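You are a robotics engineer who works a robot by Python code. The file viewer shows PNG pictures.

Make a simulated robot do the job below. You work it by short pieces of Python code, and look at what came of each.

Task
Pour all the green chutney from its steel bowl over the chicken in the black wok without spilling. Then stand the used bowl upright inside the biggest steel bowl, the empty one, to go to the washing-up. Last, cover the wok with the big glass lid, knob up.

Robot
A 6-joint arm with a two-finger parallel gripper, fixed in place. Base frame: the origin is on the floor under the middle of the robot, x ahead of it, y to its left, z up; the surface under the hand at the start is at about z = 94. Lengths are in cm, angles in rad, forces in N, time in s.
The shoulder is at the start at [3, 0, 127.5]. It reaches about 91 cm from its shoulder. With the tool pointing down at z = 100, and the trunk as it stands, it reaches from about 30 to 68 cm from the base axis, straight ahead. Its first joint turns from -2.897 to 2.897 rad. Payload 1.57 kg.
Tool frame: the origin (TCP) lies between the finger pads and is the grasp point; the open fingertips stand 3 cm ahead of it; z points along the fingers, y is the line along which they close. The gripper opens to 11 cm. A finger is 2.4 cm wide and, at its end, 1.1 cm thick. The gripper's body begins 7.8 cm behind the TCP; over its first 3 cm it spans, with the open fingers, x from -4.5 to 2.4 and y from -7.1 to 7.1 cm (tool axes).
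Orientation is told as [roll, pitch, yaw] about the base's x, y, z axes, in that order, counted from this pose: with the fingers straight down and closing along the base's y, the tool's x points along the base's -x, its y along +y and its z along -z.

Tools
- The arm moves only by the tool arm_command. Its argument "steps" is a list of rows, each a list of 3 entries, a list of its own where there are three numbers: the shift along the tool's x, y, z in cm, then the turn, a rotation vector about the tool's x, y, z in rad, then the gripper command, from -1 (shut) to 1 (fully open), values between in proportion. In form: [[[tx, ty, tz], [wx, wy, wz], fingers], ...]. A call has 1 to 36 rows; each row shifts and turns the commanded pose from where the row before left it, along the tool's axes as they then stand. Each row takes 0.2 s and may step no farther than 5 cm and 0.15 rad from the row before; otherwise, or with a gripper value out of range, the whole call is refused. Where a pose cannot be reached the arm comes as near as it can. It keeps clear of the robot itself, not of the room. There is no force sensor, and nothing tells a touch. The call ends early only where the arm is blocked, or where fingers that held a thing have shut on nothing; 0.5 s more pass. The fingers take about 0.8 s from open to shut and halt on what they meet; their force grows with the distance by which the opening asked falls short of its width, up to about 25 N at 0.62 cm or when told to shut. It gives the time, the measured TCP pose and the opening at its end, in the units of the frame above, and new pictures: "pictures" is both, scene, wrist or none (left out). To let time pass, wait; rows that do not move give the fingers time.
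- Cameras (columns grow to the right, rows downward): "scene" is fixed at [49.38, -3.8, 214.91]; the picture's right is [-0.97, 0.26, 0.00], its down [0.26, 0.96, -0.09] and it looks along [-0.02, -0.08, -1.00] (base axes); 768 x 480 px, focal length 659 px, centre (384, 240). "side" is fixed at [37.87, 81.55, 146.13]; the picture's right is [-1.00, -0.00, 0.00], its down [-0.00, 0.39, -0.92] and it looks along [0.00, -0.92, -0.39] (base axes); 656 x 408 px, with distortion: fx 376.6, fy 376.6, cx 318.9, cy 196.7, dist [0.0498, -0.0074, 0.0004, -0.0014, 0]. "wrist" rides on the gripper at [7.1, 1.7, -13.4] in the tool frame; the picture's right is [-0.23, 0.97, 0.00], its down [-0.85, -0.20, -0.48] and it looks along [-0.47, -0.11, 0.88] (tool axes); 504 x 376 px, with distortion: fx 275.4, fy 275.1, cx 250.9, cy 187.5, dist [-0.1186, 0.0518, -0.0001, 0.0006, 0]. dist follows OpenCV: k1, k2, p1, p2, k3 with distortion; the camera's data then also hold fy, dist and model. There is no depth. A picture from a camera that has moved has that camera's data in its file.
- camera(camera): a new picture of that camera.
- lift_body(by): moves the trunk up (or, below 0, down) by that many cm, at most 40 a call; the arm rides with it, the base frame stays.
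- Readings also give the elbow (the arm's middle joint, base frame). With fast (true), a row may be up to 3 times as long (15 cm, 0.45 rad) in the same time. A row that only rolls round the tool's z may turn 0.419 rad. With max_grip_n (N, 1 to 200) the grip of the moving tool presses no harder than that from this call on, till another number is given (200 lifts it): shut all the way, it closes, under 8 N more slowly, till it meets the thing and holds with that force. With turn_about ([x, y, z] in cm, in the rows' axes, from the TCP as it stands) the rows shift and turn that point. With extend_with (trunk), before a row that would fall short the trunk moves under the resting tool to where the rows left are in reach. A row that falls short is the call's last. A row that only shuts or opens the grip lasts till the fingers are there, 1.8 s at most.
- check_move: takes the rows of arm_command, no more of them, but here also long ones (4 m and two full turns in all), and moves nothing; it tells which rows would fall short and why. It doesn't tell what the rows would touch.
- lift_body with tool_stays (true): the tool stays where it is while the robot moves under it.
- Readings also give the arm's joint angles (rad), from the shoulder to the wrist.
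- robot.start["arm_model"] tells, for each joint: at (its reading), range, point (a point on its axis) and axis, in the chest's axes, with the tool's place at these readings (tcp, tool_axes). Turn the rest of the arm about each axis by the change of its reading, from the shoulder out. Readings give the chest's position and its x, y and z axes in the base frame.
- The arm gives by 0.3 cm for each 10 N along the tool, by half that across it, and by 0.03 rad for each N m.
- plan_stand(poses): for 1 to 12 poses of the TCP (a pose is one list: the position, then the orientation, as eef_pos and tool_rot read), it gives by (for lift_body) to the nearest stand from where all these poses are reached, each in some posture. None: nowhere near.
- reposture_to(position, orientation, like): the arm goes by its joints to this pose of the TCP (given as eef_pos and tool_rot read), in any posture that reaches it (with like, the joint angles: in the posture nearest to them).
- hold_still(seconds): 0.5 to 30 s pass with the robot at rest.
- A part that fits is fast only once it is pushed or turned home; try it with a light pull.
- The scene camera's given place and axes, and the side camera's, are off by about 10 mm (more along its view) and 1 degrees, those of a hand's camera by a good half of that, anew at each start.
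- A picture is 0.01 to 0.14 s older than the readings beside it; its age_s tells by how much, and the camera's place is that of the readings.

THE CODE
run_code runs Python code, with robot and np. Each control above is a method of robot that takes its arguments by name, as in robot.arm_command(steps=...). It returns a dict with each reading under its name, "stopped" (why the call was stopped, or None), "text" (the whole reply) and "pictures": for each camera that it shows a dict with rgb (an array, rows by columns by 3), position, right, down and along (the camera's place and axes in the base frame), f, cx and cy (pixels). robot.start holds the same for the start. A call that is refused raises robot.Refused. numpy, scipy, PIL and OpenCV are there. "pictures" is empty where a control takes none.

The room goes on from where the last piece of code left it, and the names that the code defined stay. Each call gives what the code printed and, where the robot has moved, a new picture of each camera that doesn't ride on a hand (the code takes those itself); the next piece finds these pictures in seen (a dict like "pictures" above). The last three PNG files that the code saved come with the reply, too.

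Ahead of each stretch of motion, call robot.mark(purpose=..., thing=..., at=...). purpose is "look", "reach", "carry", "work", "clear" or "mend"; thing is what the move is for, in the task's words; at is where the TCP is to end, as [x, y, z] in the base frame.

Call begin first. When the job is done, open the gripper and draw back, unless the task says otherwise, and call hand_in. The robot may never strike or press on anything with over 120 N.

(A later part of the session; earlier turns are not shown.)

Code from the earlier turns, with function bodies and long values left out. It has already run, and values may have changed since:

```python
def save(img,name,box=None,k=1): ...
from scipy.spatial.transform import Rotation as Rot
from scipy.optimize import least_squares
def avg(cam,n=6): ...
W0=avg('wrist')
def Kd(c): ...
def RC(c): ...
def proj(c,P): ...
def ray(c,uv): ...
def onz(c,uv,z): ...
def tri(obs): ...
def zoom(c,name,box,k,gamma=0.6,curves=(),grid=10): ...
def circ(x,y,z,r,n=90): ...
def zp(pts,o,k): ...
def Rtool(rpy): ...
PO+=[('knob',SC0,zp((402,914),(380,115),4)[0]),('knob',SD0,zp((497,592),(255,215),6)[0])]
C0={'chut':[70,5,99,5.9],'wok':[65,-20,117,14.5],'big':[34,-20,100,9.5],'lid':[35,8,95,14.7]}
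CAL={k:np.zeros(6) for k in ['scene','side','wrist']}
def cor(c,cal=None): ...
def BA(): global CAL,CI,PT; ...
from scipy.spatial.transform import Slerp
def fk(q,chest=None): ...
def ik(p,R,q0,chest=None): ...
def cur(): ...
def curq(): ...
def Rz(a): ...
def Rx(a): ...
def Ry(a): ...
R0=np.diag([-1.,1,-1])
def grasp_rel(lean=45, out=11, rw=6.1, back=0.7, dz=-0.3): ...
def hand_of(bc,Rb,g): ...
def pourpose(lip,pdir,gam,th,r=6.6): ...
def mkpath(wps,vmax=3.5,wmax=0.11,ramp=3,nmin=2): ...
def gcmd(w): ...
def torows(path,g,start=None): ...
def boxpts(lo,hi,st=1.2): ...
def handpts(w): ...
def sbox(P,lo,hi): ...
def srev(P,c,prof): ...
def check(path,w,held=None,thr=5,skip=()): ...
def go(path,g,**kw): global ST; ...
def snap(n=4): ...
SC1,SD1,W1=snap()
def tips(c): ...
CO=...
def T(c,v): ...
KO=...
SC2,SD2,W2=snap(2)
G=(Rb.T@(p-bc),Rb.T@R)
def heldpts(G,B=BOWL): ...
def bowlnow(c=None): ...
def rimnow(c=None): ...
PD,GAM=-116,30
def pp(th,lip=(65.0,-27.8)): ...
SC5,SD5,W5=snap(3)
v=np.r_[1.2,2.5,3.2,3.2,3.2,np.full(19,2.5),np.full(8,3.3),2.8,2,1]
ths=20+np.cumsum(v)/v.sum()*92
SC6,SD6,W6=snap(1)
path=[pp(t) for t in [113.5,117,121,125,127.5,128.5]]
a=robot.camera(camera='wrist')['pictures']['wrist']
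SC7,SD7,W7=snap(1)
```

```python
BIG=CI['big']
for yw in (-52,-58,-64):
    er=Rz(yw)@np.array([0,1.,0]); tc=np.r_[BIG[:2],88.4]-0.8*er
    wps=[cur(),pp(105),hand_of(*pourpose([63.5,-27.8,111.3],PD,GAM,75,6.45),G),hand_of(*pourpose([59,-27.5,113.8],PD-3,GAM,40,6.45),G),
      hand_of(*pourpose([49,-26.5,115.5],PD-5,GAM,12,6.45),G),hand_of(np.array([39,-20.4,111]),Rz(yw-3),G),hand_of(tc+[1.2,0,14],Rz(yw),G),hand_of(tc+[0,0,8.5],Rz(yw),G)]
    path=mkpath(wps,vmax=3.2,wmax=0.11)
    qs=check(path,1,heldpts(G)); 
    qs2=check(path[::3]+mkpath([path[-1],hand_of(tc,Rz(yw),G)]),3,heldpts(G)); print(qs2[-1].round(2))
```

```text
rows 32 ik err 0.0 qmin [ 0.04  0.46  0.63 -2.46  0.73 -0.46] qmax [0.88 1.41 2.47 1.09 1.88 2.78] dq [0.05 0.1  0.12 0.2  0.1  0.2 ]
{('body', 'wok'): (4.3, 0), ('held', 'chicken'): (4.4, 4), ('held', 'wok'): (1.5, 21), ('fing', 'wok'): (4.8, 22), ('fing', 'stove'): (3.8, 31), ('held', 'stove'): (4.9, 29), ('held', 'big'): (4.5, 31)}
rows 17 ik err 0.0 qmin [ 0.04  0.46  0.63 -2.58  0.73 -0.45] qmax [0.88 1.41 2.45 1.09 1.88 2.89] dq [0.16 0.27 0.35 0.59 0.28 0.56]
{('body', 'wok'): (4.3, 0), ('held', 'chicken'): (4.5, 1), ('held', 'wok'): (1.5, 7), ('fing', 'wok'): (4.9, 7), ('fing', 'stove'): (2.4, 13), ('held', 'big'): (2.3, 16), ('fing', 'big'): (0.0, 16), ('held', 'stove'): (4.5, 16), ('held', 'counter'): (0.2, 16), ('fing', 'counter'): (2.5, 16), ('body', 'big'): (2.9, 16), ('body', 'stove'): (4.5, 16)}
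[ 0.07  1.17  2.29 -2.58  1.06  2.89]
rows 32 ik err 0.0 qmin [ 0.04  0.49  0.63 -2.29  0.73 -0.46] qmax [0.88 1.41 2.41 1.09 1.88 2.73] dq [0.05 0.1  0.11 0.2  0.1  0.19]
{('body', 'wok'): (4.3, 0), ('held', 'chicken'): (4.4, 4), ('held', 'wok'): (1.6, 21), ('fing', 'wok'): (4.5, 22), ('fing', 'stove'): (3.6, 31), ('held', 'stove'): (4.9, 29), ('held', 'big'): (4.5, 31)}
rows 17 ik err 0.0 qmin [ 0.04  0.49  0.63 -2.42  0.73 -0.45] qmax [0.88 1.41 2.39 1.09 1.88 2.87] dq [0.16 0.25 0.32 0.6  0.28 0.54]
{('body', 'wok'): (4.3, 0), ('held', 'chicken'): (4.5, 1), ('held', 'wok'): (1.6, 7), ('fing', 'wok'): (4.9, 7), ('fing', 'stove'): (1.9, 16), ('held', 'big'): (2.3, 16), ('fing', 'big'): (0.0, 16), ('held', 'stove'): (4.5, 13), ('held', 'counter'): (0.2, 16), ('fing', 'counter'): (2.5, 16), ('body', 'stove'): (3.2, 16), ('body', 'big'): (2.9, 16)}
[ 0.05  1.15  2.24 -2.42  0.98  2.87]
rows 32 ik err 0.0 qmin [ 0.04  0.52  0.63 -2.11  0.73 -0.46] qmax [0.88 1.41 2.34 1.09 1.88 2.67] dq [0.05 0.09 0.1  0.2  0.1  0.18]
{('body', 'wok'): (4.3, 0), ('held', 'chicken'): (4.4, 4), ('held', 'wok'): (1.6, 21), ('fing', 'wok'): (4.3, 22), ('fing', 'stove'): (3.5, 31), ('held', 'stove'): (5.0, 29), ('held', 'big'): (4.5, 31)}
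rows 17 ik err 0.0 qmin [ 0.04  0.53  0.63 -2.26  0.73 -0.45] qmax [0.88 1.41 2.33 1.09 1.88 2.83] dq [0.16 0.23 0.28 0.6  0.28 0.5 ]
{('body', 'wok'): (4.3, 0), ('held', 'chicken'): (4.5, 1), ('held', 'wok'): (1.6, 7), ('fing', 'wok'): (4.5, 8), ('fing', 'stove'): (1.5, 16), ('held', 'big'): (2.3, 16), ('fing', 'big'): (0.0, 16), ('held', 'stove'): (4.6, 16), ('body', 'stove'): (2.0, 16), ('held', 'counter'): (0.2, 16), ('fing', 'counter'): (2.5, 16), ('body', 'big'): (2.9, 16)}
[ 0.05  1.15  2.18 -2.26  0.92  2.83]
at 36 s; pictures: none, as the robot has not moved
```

```python
yw=-56; er=Rz(yw)@np.array([0,1.,0]); tc=np.r_[BIG[:2],88.4]-1.2*er
wps=[cur(),pp(105),hand_of(*pourpose([63.5,-27.8,111.6],PD,GAM,75,6.45),G),hand_of(*pourpose([58.5,-27.5,114.8],PD-3,GAM,40,6.45),G),
      hand_of(*pourpose([47.5,-26.3,116.8],PD-5,GAM,12,6.45),G),hand_of(np.array([38,-20.4,113]),Rz(yw-4),G),hand_of(tc+[1.2,0,15],Rz(yw-1),G),hand_of(tc+[0,0,8.5],Rz(yw),G)]
path=mkpath(wps,vmax=3.2,wmax=0.11)
check(path,1,heldpts(G))
t=robot.check_move(steps=torows(path+[hand_of(tc+[0,0,4],Rz(yw),G),hand_of(tc,Rz(yw),G)],-1))['text']; print(t)
if 'every row' in t:
    robot.mark(purpose='carry',thing='used bowl into the biggest steel bowl',at=hand_of(tc,Rz(yw),G)[0].round(1).tolist())
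    go(path,-1)
    SC8,SD8,W8=snap(3)
    zoom(cor(W8),'a.png',(0,0,504,376),3,0.6,[rimnow(),circ(*BIG)],grid=20)
    zoom(cor(SD8),'b.png',(270,160,400,300),6,0.6,[rimnow(),circ(*BIG)],grid=0)
    zoom(cor(SC8),'c.png',(370,100,530,270),5,0.6,[rimnow(),circ(*BIG)],grid=0)
```

```text
rows 32 ik err 0.0 qmin [ 0.04  0.42  0.63 -2.36  0.74 -0.46] qmax [0.88 1.41 2.44 1.09 1.88 2.76] dq [0.05 0.1  0.11 0.2  0.1  0.19]
{('body', 'wok'): (4.3, 0), ('held', 'chicken'): (4.4, 4), ('held', 'wok'): (3.2, 21), ('fing', 'stove'): (4.0, 31), ('held', 'big'): (4.3, 31)}
every row is in reach
time: 43.1
eef_pos: [36.17, -16.96, 96.92]
tool_rot: [-0.274, -0.673, -0.808]
grip_width: 0.88
joint angles: [0.065, 0.864, 0.0, 2.414, -2.344, 0.909, 2.751]
elbow: [31.2, -1.87, 146.75]
joints allow a turn about the tool's z of: [0.175, -5.76]
trunk travel left (down, up): [-26.8, 32.2]
chest position: [0.12, 0.04, 127.56]
chest axes: [[1.0, 0.0, 0.0001], [0.0, 1.0, 0.0001], [-0.0001, -0.0001, 1.0]]
err [ 0.11 -0.02  0.12] [ 0.006  0.001 -0.005] stopped None
at 44 s; pictures: scene, side, a.png, b.png, c.png
```

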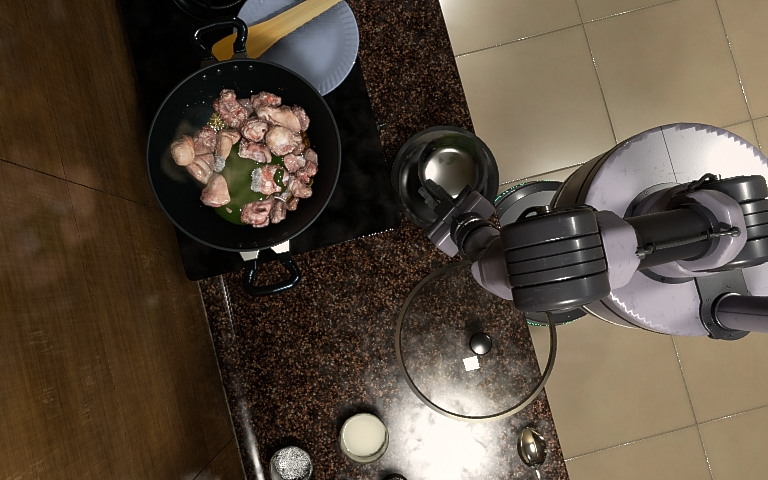

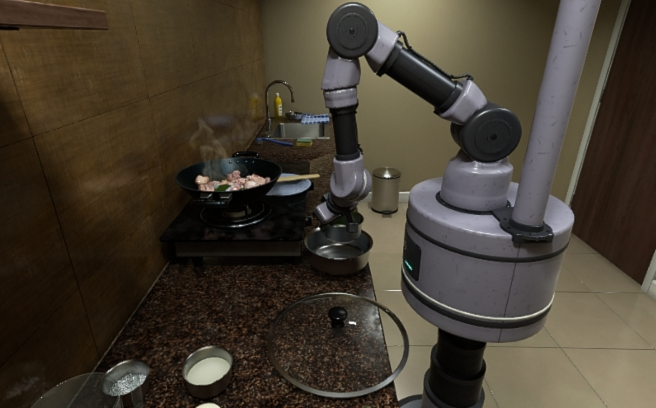

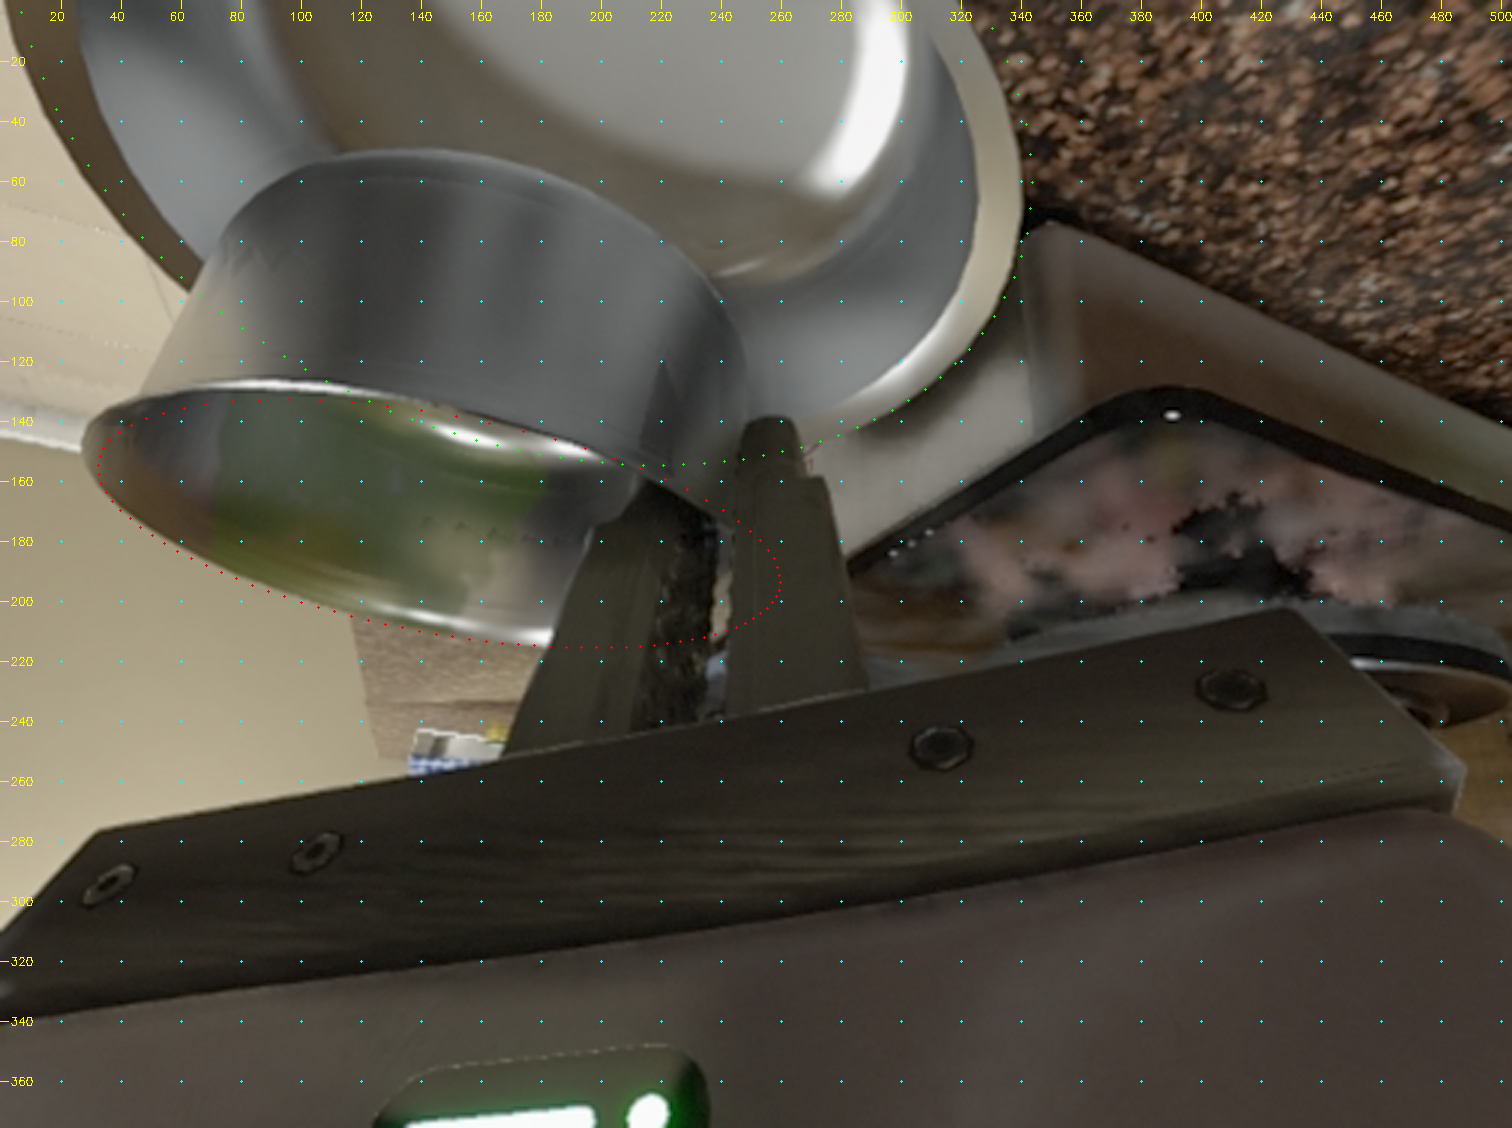

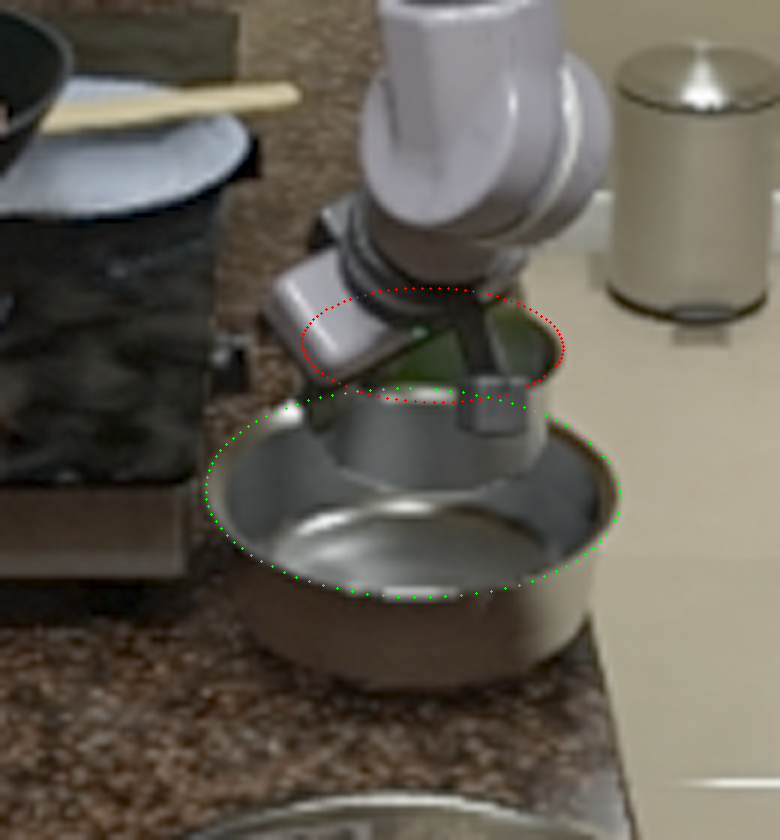

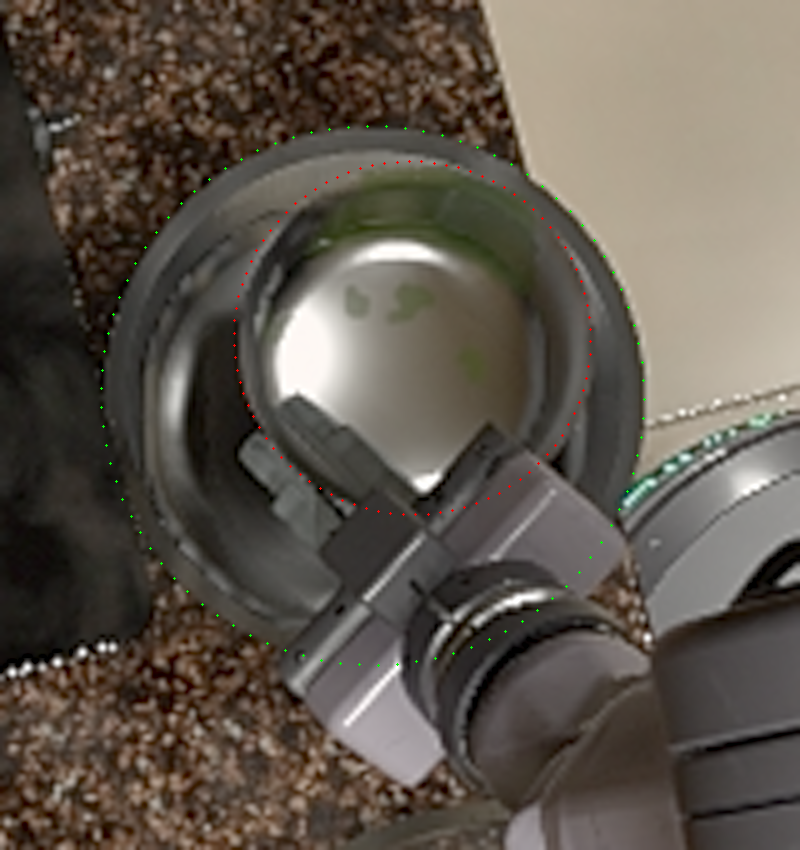

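```python
tc2=tc+[0,0,0.02]
path=mkpath([cur(),hand_of(tc2,Rz(yw),G)],vmax=1.6,ramp=3.5)
robot.mark(purpose='carry',thing='used bowl into the biggest steel bowl',at=path[-1][0].round(1).tolist())
go(path,-1)
SC9,SD9,W9=snap(2)
zoom(cor(W9),'a.png',(0,0,504,376),3,0.6,[rimnow(),circ(*BIG)],grid=20)
zoom(cor(SC9),'c.png',(370,100,530,270),5,0.6,[rimnow(),circ(*BIG)],grid=0)
```

```text
time: 45.8
eef_pos: [35.93, -16.83, 88.5]
tool_rot: [-0.293, -0.678, -0.789]
grip_width: 0.88
joint angles: [0.058, 1.154, 0.0, 2.262, -2.468, 1.009, 2.864]
elbow: [36.14, -1.72, 138.3]
joints allow a turn about the tool's z of: [0.0, -5.76]
trunk travel left (down, up): [-26.8, 32.2]
chest position: [0.12, 0.08, 127.58]
chest axes: [[1.0, 0.0, 0.0001], [0.0, 1.0, -0.0002], [-0.0001, 0.0002, 1.0]]
err [-0.13  0.11  0.18] [-0.008  0.008  0.002] stopped None
at 46 s; pictures: scene, side, a.png, c.png
```

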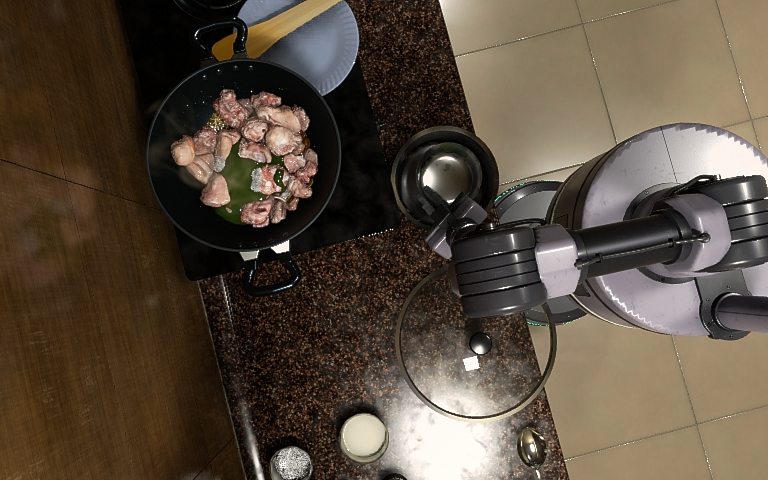

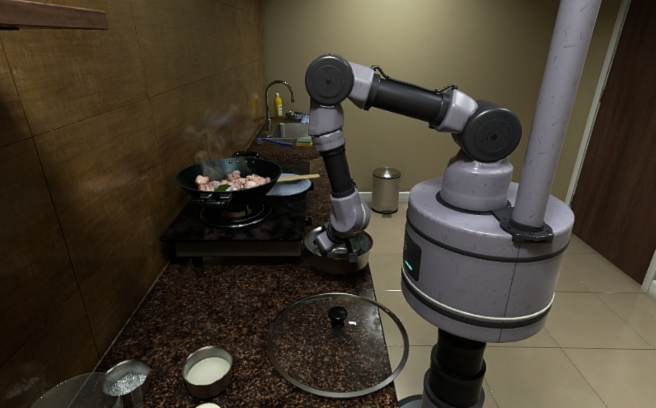

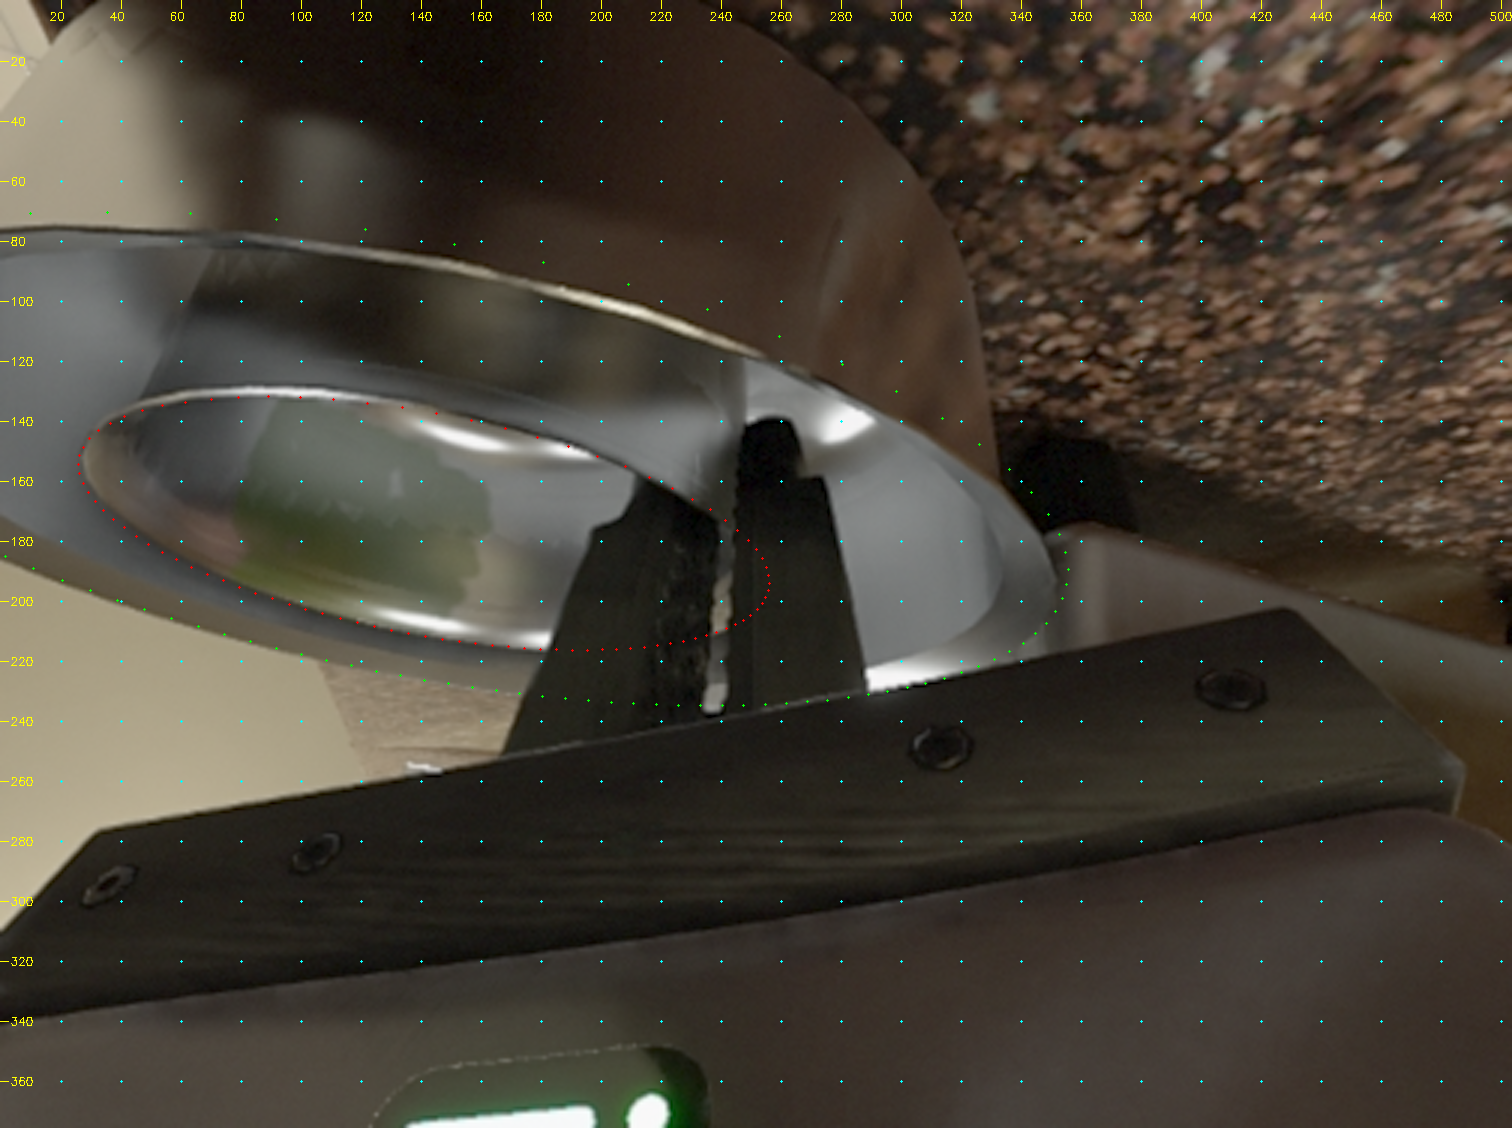

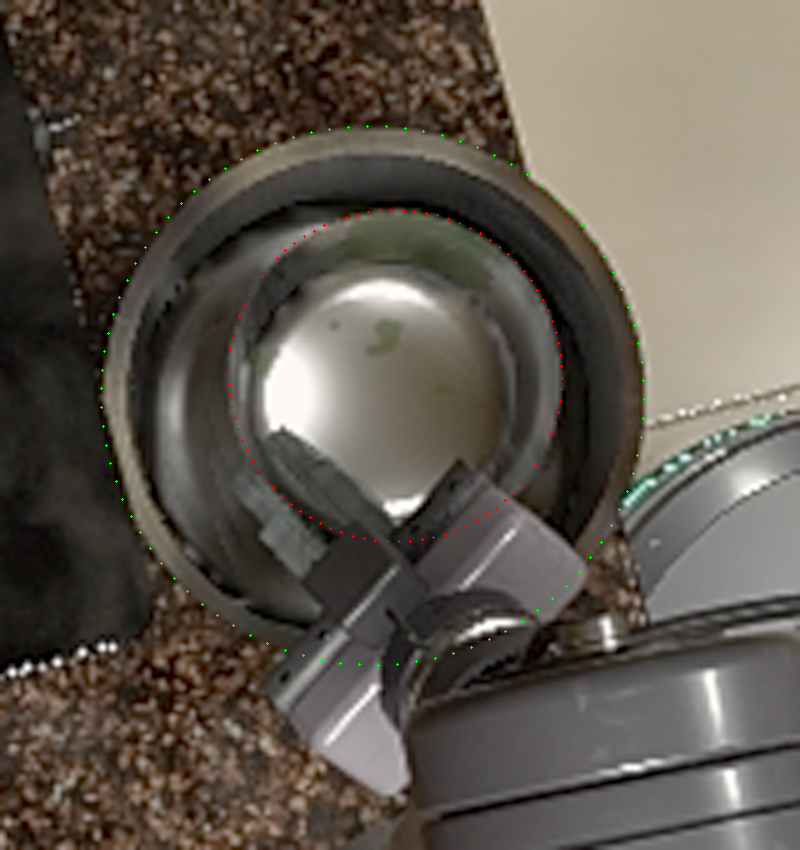

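```python
o=(0,0)
CO+=[('big',W9,zp([(10,230),(120,227),(240,233),(400,252),(520,276),(640,305),(760,354),(900,412),(1000,484),(1045,545),(1057,590),(1035,638),(980,665),(900,688),(480,686),(300,648),(150,598),(20,532)],o,3)),
('big',W8,zp([(8,10),(40,100),(100,200),(180,282),(975,10),(1010,100),(1024,200),(1005,290),(950,365),(860,423)],o,3)),
('wok',W5,zp([(610,10),(720,95),(800,210),(838,300),(846,380),(825,465),(520,670),(370,685),(200,672),(20,615)],o,3)),
('chut',W2,zp([(55,310),(90,278),(200,266),(320,281),(420,311),(490,355),(511,392),(490,418),(445,428),(300,426),(200,404),(100,361)],o,2))]
for i,uv in zip([3,2,1,0],zp([(259,645),(320,651),(384,652),(440,650)],o,3)): PO.append((f'r{i}',W5,uv))
WV=[W0,W1,W2,W5,W8,W9]
def cor(c,cal=None):
    cal=cal or CAL; d=cal[c['kind']]+cal.get(c.get('vid'),0); R=RC(c); c2=dict(c)
    c2['position']=c['position']+R.T@d[:3]; R2=Rot.from_rotvec(d[3:]).as_matrix()@R
    c2['right'],c2['down'],c2['along']=R2; return c2
def BA():
    global CAL,CI,PT
    for i,c in enumerate(WV): c['vid']=f'v{i}'
    kn=['scene','side','wrist']+[c['vid'] for c in WV]; nk=6*len(kn)
    cn=sorted({o[0] for o in CO}); pn=sorted({o[0] for o in PO})
    x0=np.r_[np.zeros(nk),np.ravel([CI.get(n,C0.get(n)) for n in cn]),np.ravel([tri([(c,uv) for m,c,uv in PO if m==n])[0] for n in pn])]
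    def un(x):
        cal={k:x[6*i:6*i+6] for i,k in enumerate(kn)}
        ci={n:x[nk+4*i:nk+4+4*i] for i,n in enumerate(cn)}; o=nk+4*len(cn)
        return cal,ci,{n:x[o+3*i:o+3*i+3] for i,n in enumerate(pn)}
    def f(x,v=False):
        cal,ci,pt=un(x); r=[]
        for k in cal:
            s=np.array([.1,.1,.1,.003,.003,.003]) if k[0]=='v' else (0.55 if k=='wrist' else 1)*np.array([.7,.7,1.3,.012,.012,.012])
            r.append(cal[k]/s)
        for n,c,uv in CO:
            c2=cor(c,cal); X,Y,Z,Rr=ci[n]; P=onz(c2,uv,Z); t=np.arctan2(P[:,1]-Y,P[:,0]-X)
            q=proj(c2,np.c_[X+Rr*np.cos(t),Y+Rr*np.sin(t),t*0+Z]); q2=proj(c2,np.c_[X+Rr*np.cos(t+.01),Y+Rr*np.sin(t+.01),t*0+Z])
            d=q2-q; d/=np.linalg.norm(d,axis=1,keepdims=True); e=(uv-q)[:,0]*d[:,1]-(uv-q)[:,1]*d[:,0]
            r.append(e/(1.5 if n in('lid','liq') else 1.))
            if v: print(n,c['kind'],'%.2f/%.2f'%(e.mean(),np.sqrt((e**2).mean())),end='; ')
        for n,c,uv in PO:
            e=proj(cor(c,cal),pt[n])[0]-uv; r.append(e/.6)
        for c,P,uv,sg in KO:
            e=proj(cor(c,cal),P)[0]-uv; r.append(e/sg)
            if v: print('known',c['kind'],e.round(1),end='; ')
        return np.concatenate(r)
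    sol=least_squares(f,x0,x_scale='jac'); f(sol.x,True); CAL,CI,PT=un(sol.x); print()
    sd=un(np.sqrt(np.diag(np.linalg.inv(sol.jac.T@sol.jac))))
    for d,e in zip((CAL,CI,PT),sd):
        for k in d: print(k,d[k].round(3),'+-',e[k].round(2)[:3])
BA()
K=PT['knob']
for hd in (-40,-55,-70):
    Rk=Rz(hd)@Ry(-20)@R0; pk=K-Rk[:,2]*1.3; p,R=cur(); sl=Slerp([0,1],Rot.from_matrix([R,Rk]))
    path=mkpath([(p,R),(p-R[:,2]*3+[0,0,3],R),(p+[-.5,9,11],sl(.3).as_matrix()),([34,7,100],sl(.9).as_matrix()),(pk-Rk[:,2]*6.5,Rk)],vmax=3)
    qs=check(path+mkpath([path[-1],(pk,Rk)]),3); print(qs[-1].round(2))
    print(ik(np.array([65.6,-30.1,119]),Rz(-35)@Ry(-20)@R0,np.array([.4,.8,1,-.5,1.3,.3])))
```

```text
chut scene 0.01/0.37; chut side -0.39/0.68; wok side -0.02/0.36; wok scene -0.02/0.68; wok wrist -0.07/0.57; big scene 0.20/0.38; big side -0.25/0.39; big wrist -0.05/0.45; lid scene -0.04/0.27; lid side -0.02/0.42; lid wrist 0.08/0.81; chut wrist -0.16/0.78; liq wrist -0.17/1.13; liq scene 0.68/0.80; liq side -0.01/0.38; big wrist 0.16/1.25; big wrist -0.20/0.59; wok wrist 0.02/0.72; chut wrist -0.12/0.66; known side [0.2 0.7]; known side [ 0.2 -0.1]; known scene [-0.3 -0.4]; known wrist [-0.2  1.5]; known scene [-0.2  0.1]; known side [-0.1  0.3]; 
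scene [ 0.218 -0.229 -0.193  0.022 -0.003  0.002] +- [0.39 0.4  0.27]
side [ 0.347 -1.039  1.336  0.001  0.005 -0.003] +- [0.39 0.38 0.27]
wrist [ 0.432  0.488  0.364 -0.005  0.006 -0.003] +- [0.11 0.1  0.14]
v0 [ 0.007  0.031  0.007  0.002  0.    -0.003] +- [0.09 0.09 0.09]
v1 [-0.041  0.018 -0.004 -0.003  0.    -0.001] +- [0.07 0.07 0.09]
v2 [ 0.006  0.013 -0.006 -0.001 -0.001 -0.002] +- [0.08 0.07 0.08]
v3 [ 0.045 -0.01   0.017 -0.001 -0.001 -0.001] +- [0.09 0.09 0.09]
v4 [ 0.047 -0.018  0.201  0.002 -0.002 -0.002] +- [0.07 0.08 0.08]
v5 [-0.035 -0.001 -0.207  0.001  0.005  0.008] +- [0.07 0.08 0.08]
big [ 32.428 -20.3    89.301  10.466] +- [0.1  0.12 0.14]
chut [72.22  -6.855 88.136  6.501] +- [0.1  0.1  0.11]
lid [33.895 11.858 82.59  16.097] +- [0.13 0.15 0.23]
liq [72.66  -7.405 84.039  5.34 ] +- [0.18 0.18 0.22]
wok [ 65.686 -30.15  107.839  16.078] +- [0.1  0.11 0.14]
knob [33.977 11.847 88.92 ] +- [0.13 0.16 0.24]
r0 [ 69.148 -44.805 106.588] +- [0.13 0.17 0.18]
r1 [ 66.606 -45.096 106.6  ] +- [0.13 0.17 0.18]
r2 [ 63.744 -44.967 106.659] +- [0.13 0.17 0.18]
r3 [ 61.229 -44.364 106.761] +- [0.12 0.16 0.17]
rows 21 ik err 1.93 qmin [-0.7   0.6   2.26 -2.47  0.4   2.76] qmax [ 0.06  1.14  2.51 -1.78  1.01  3.  ] dq [0.07 0.09 0.06 0.08 0.08 0.11]
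{('fing', 'counter'): (3.2, 0), ('fing', 'stove'): (2.6, 0), ('fing', 'big'): (0.0, 0), ('body', 'stove'): (4.1, 0), ('body', 'big'): (3.5, 0), ('fing', 'lid'): (0.0, 19)}
[-0.63  0.92  2.26 -1.88  0.41  3.  ]
(array([ 0.42827697,  0.91990114,  0.87955302, -0.39485097,  1.17303987, -0.10897228]), np.float64(1.3366134011178042e-05))
rows 21 ik err 0.92 qmin [-0.7   0.61  2.22 -2.47  0.4   2.66] qmax [ 0.06  1.14  2.47 -1.37  1.01  3.  ] dq [0.07 0.09 0.06 0.12 0.08 0.1 ]
{('fing', 'counter'): (3.2, 0), ('fing', 'stove'): (2.6, 0), ('fing', 'big'): (0.0, 0), ('body', 'stove'): (4.1, 0), ('body', 'big'): (3.5, 0), ('fing', 'lid'): (0.0, 19)}
[-0.63  0.94  2.22 -1.61  0.4   3.  ]
(array([ 0.42827697,  0.91990114,  0.87955302, -0.39485097,  1.17303987, -0.10897228]), np.float64(1.3366134011178042e-05))
rows 21 ik err 0.0 qmin [-0.68  0.63  2.17 -2.47  0.41  2.57] qmax [ 0.06  1.14  2.44 -1.02  1.01  2.98] dq [0.07 0.09 0.06 0.16 0.08 0.13]
{('fing', 'counter'): (3.2, 0), ('fing', 'stove'): (2.6, 0), ('fing', 'big'): (0.0, 0), ('body', 'stove'): (4.1, 0), ('body', 'big'): (3.5, 0), ('fing', 'lid'): (0.0, 19)}
[-0.62  0.95  2.17 -1.35  0.41  2.98]
(array([ 0.42827697,  0.91990114,  0.87955302, -0.39485097,  1.17303987, -0.10897228]), np.float64(1.3366134011178042e-05))
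at 46 s; pictures: none, as the robot has not moved
```

```python
for ln in (18,23):
  for hd in (-75,-85,-95):
    Rk=Rz(hd)@Ry(-ln)@R0; pk=K-Rk[:,2]*1.3; q=np.array([-0.62,0.95,2.17,-1.35,0.41,2.9])
    print(ln,hd,[ (np.round(ik(x,Rk,q)[0],2).tolist()) for x in (pk,pk-Rk[:,2]*6.5,pk+[5,0,10])])
  for hd in (-30,-45,-55):
    Rk=Rz(hd)@Ry(-ln)@R0
    for z in (115.3,120):
        q,e=ik(np.array([65.4,-29.9,z]),Rk,np.array([.4,.8,1,-.5,1.3,.3])); print('  wok',hd,z,q.round(2),round(e,2))
```

```text
18 -75 [[-0.59, 0.94, 2.16, -1.23, 0.38, 2.94], [-0.65, 0.76, 2.21, -0.91, 0.48, 2.6], [-0.52, 0.69, 2.1, -0.79, 0.61, 2.26]]
18 -85 [[-0.58, 0.95, 2.12, -1.01, 0.41, 2.85], [-0.63, 0.77, 2.15, -0.77, 0.54, 2.58], [-0.51, 0.71, 2.05, -0.71, 0.68, 2.3]]
18 -95 [[-0.56, 0.96, 2.08, -0.83, 0.45, 2.8], [-0.6, 0.79, 2.1, -0.66, 0.59, 2.58], [-0.49, 0.73, 2.01, -0.64, 0.74, 2.35]]
  wok -30 115.3 [ 0.44  0.96  0.9  -0.34  1.13 -0.21] 0.0
  wok -30 120 [ 0.44  0.94  0.81 -0.38  1.28 -0.26] 0.0
  wok -45 115.3 [ 0.41  0.98  0.86 -0.46  1.18  0.11] 0.0
  wok -45 120 [ 0.41  0.96  0.76 -0.5   1.33  0.04] 0.0
  wok -55 115.3 [ 0.39  1.01  0.8  -0.54  1.25  0.29] 0.0
  wok -55 120 [ 0.39  1.    0.69 -0.58  1.41  0.21] 0.0
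23 -75 [[-0.65, 0.97, 2.13, -1.21, 0.49, 2.91], [-0.71, 0.8, 2.16, -0.96, 0.59, 2.64], [-0.57, 0.72, 2.07, -0.9, 0.7, 2.35]]
23 -85 [[-0.63, 0.98, 2.07, -1.0, 0.53, 2.83], [-0.68, 0.82, 2.09, -0.82, 0.66, 2.61], [-0.56, 0.74, 2.01, -0.8, 0.78, 2.36]]
23 -95 [[-0.6, 0.99, 2.02, -0.83, 0.57, 2.78], [-0.65, 0.83, 2.03, -0.71, 0.72, 2.6], [-0.53, 0.76, 1.96, -0.72, 0.85, 2.39]]
  wok -30 115.3 [ 0.44  0.89  1.07 -0.29  0.91 -0.13] 0.0
  wok -30 120 [ 0.44  0.85  1.   -0.32  1.05 -0.17] 0.0
  wok -45 115.3 [ 0.4   0.91  1.03 -0.46  0.98  0.24] 0.0
  wok -45 120 [ 0.4   0.87  0.95 -0.48  1.11  0.17] 0.0
  wok -55 115.3 [ 0.37  0.94  0.97 -0.56  1.07  0.44] 0.0
  wok -55 120 [ 0.37  0.91  0.88 -0.59  1.2   0.36] 0.0
at 46 s; pictures: none, as the robot has not moved
```

```python
Rk=Rz(-85)@Ry(-20)@R0; pk=K-Rk[:,2]*1.3
p,R=cur(); sl=Slerp([0,1],Rot.from_matrix([R,Rk]))
robot.mark(purpose='clear',thing='used bowl',at=(p-R[:,2]*4+[0,0,3]).round(1).tolist())
ST=robot.arm_command(steps=[[[0,0,0],[0,0,0],gcmd(2.8)]]); print(ST['grip_width'])
p,R=cur()
path=mkpath([(p,R),(p-R[:,2]*3.5+[0,0,2.3],R),(p+[-.5,9,11],sl(.3).as_matrix()),([34,7.5,100],sl(.92).as_matrix()),(pk-Rk[:,2]*6,Rk)],vmax=3,ramp=3.5)
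ws=np.interp(np.arange(len(path)),[5,len(path)-4],[2.8,7.5])
check(path,ws)
t=robot.check_move(steps=torows(path,0))['text']; print(t)
if 'every row' in t:
    robot.mark(purpose='reach',thing='knob of the big glass lid',at=pk.round(1).tolist())
    go(path,[gcmd(x) for x in ws])
    SC10,SD10,W10=snap(3)
    zoom(cor(W10),'a.png',(0,0,504,376),3,0.6,[circ(*K,2.1),circ(*CI['lid'],180),circ(K[0],K[1],86.2,1.5,30)],grid=20)
    zoom(cor(SD10),'b.png',(280,210,400,345),7,0.6,[circ(*K,2.1),tips(W10)])
    zoom(cor(SC10),'c.png',(370,100,530,270),5,0.6,[circ(*CI['big'])],grid=0)
```

```text
2.81
rows 17 ik err 0.0 qmin [-0.65  0.65  2.13 -2.49  0.57  2.53] qmax [ 0.06  1.16  2.42 -0.8   1.03  2.89] dq [0.06 0.09 0.05 0.21 0.09 0.06]
{('fing', 'counter'): (2.8, 0), ('fing', 'stove'): (2.7, 0), ('fing', 'big'): (0.1, 0), ('body', 'stove'): (4.1, 0), ('body', 'big'): (3.1, 0), ('fing', 'lid'): (3.8, 16)}
every row is in reach
time: 50.9
eef_pos: [33.69, 14.3, 95.82]
tool_rot: [0.005, -0.349, -1.485]
grip_width: 7.49
joint angles: [-0.644, 0.798, 0.0, 2.126, -0.81, 0.574, 2.611]
elbow: [24.98, 16.18, 148.89]
joints allow a turn about the tool's z of: [0.349, -5.585]
trunk travel left (down, up): [-26.8, 32.2]
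chest position: [0.13, 0.06, 127.56]
chest axes: [[1.0, 0.0, 0.0], [0.0, 1.0, -0.0001], [0.0, 0.0001, 1.0]]
err [-0.07 -0.03  0.04] [ 0.    -0.005  0.   ] stopped None
at 51 s; pictures: scene, side, a.png, b.png, c.png
```

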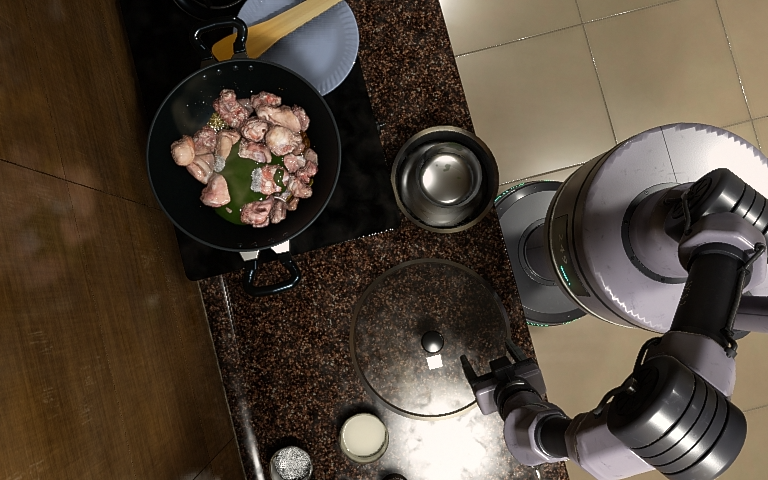

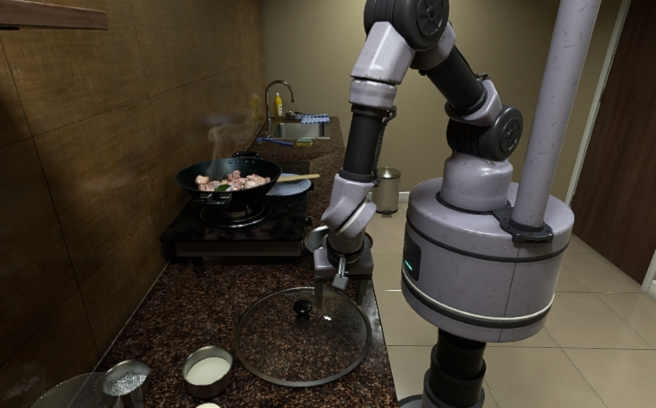

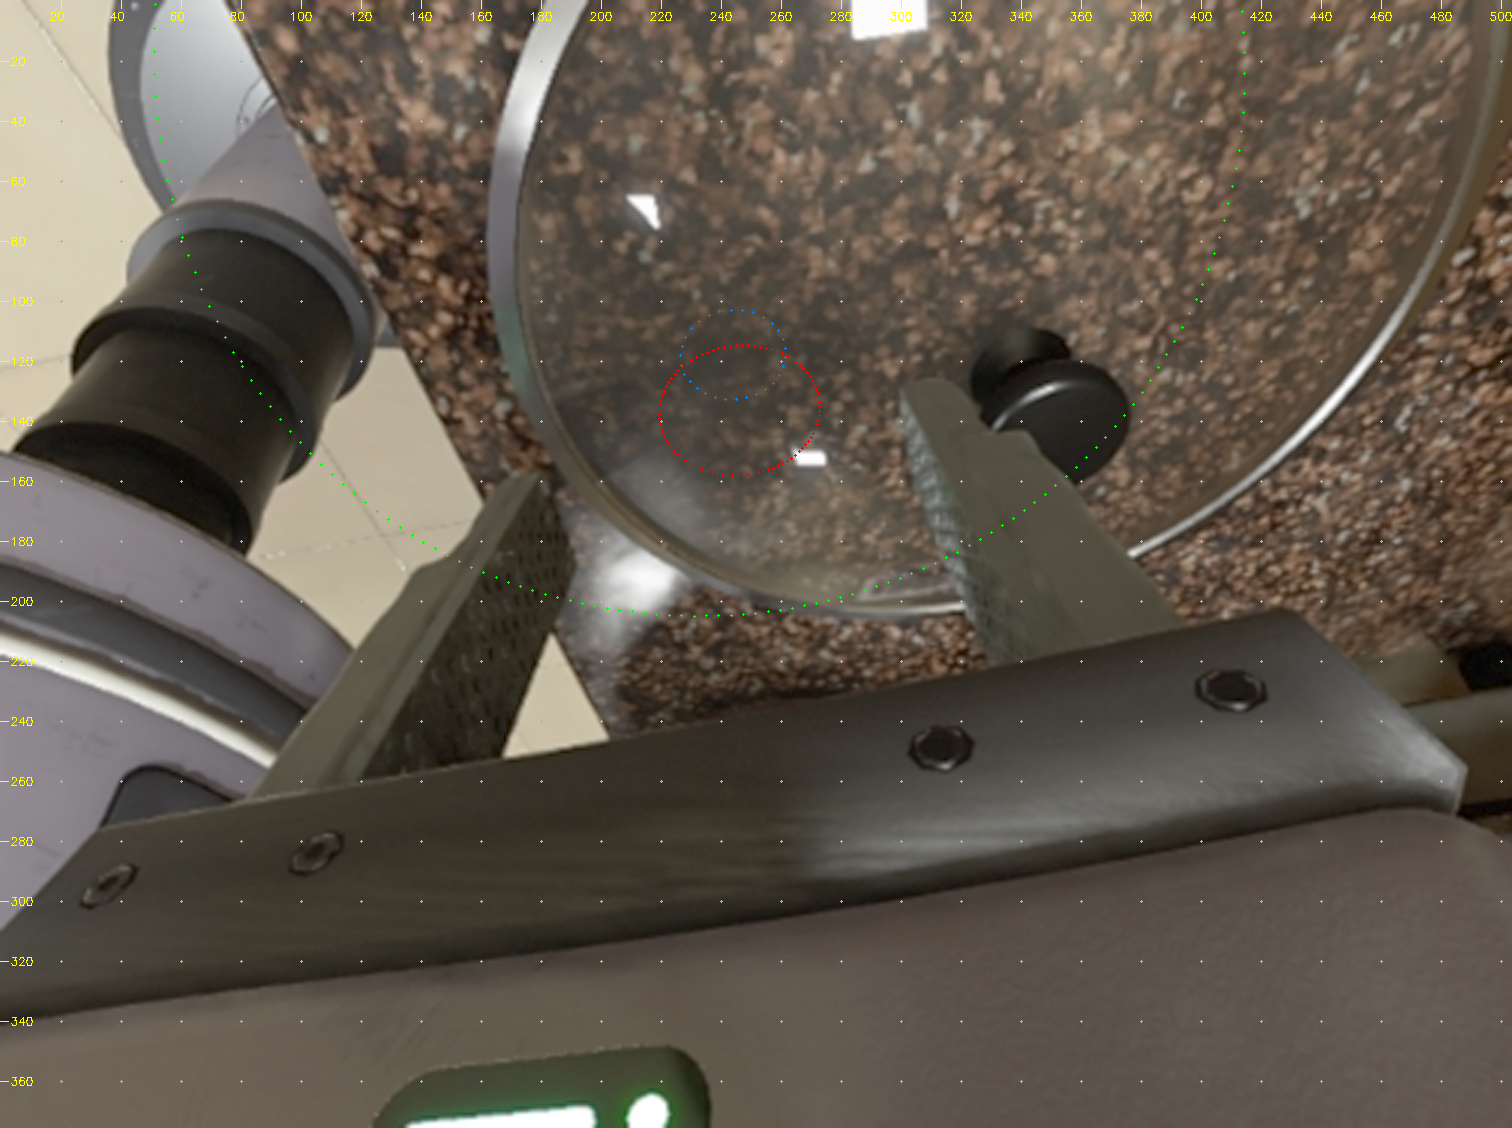

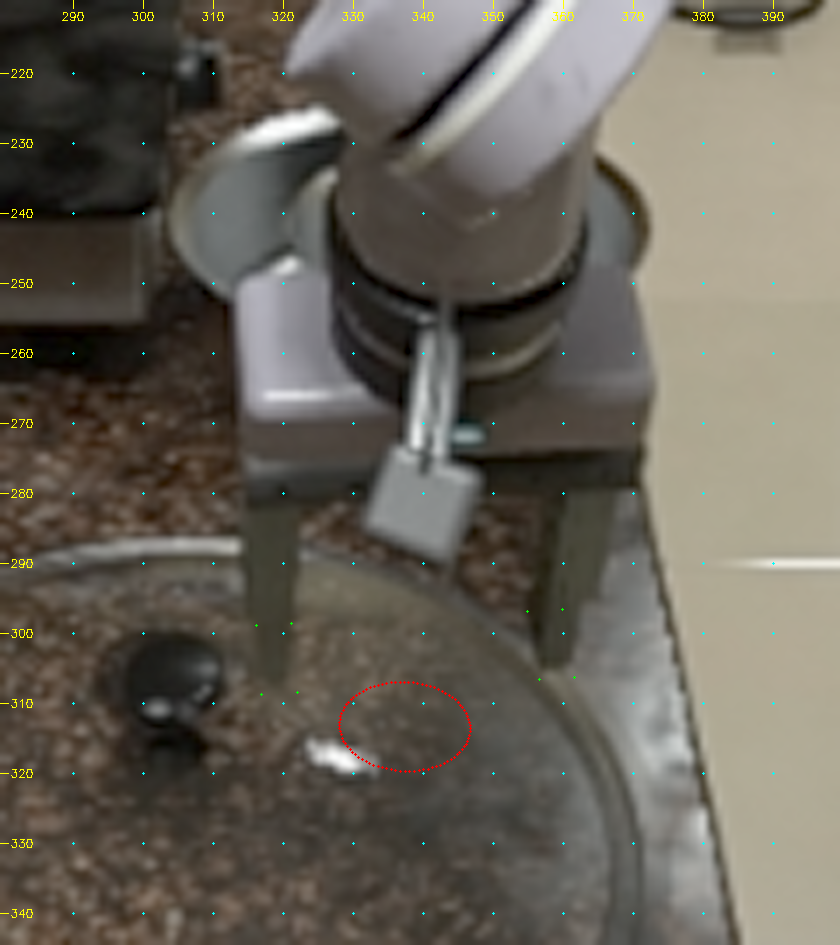

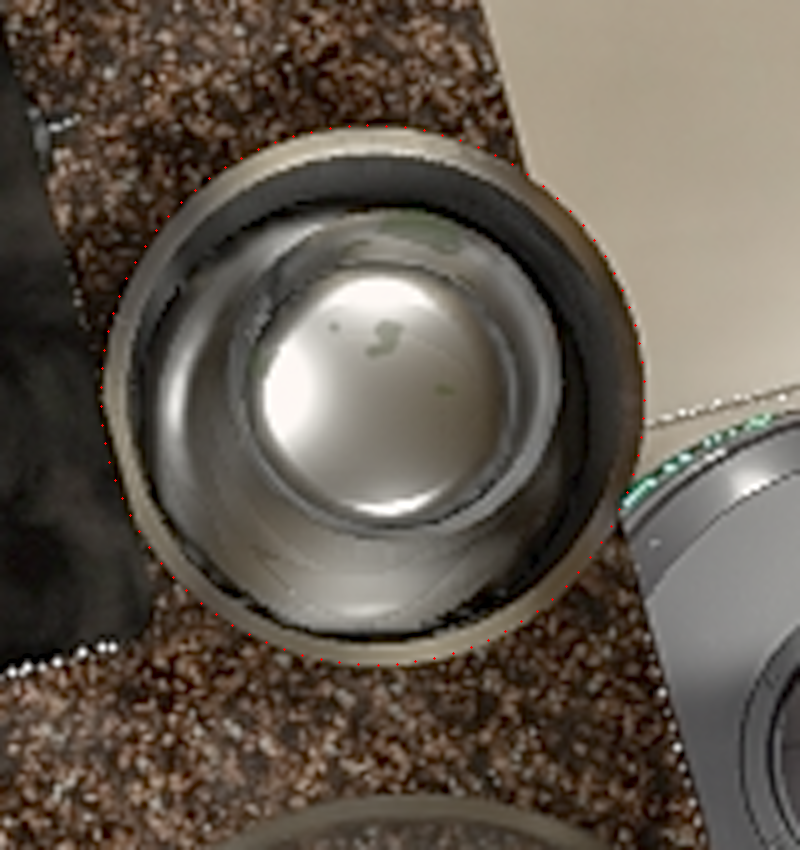

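```python
SC11,SD11,W11=snap(5)
for a,b in((SC10,SC11),(SD10,SD11),(W10,W11)): print(np.abs(a['rgbf']-b['rgbf']).mean())
K2,e=tri([(cor(SC11),(432,341)),(cor(SD11),(303,307)),(cor(W11),(350,140))]); print(K2,e)
zoom(cor(W11),'a.png',(290,80,400,180),8,0.5,[circ(*K2,2.1,30)],grid=10)
zoom(cor(SD11),'b.png',(225,270,385,400),7,0.5,[circ(*K2,2.1,20)])
zoom(cor(SC11),'c.png',(340,245,550,430),5,0.5,[circ(*K2,2.1,20),tips(W11)],grid=20)
```

```text
1.8329656756365742
0.5747018472022957
3.7329889254756274
[42.39416891  9.32469283 88.40344518] [array([1.6, 0.2]), array([-2.4,  0.6]), array([-3.3,  2.7])]
at 51 s; pictures: a.png, b.png, c.png
```

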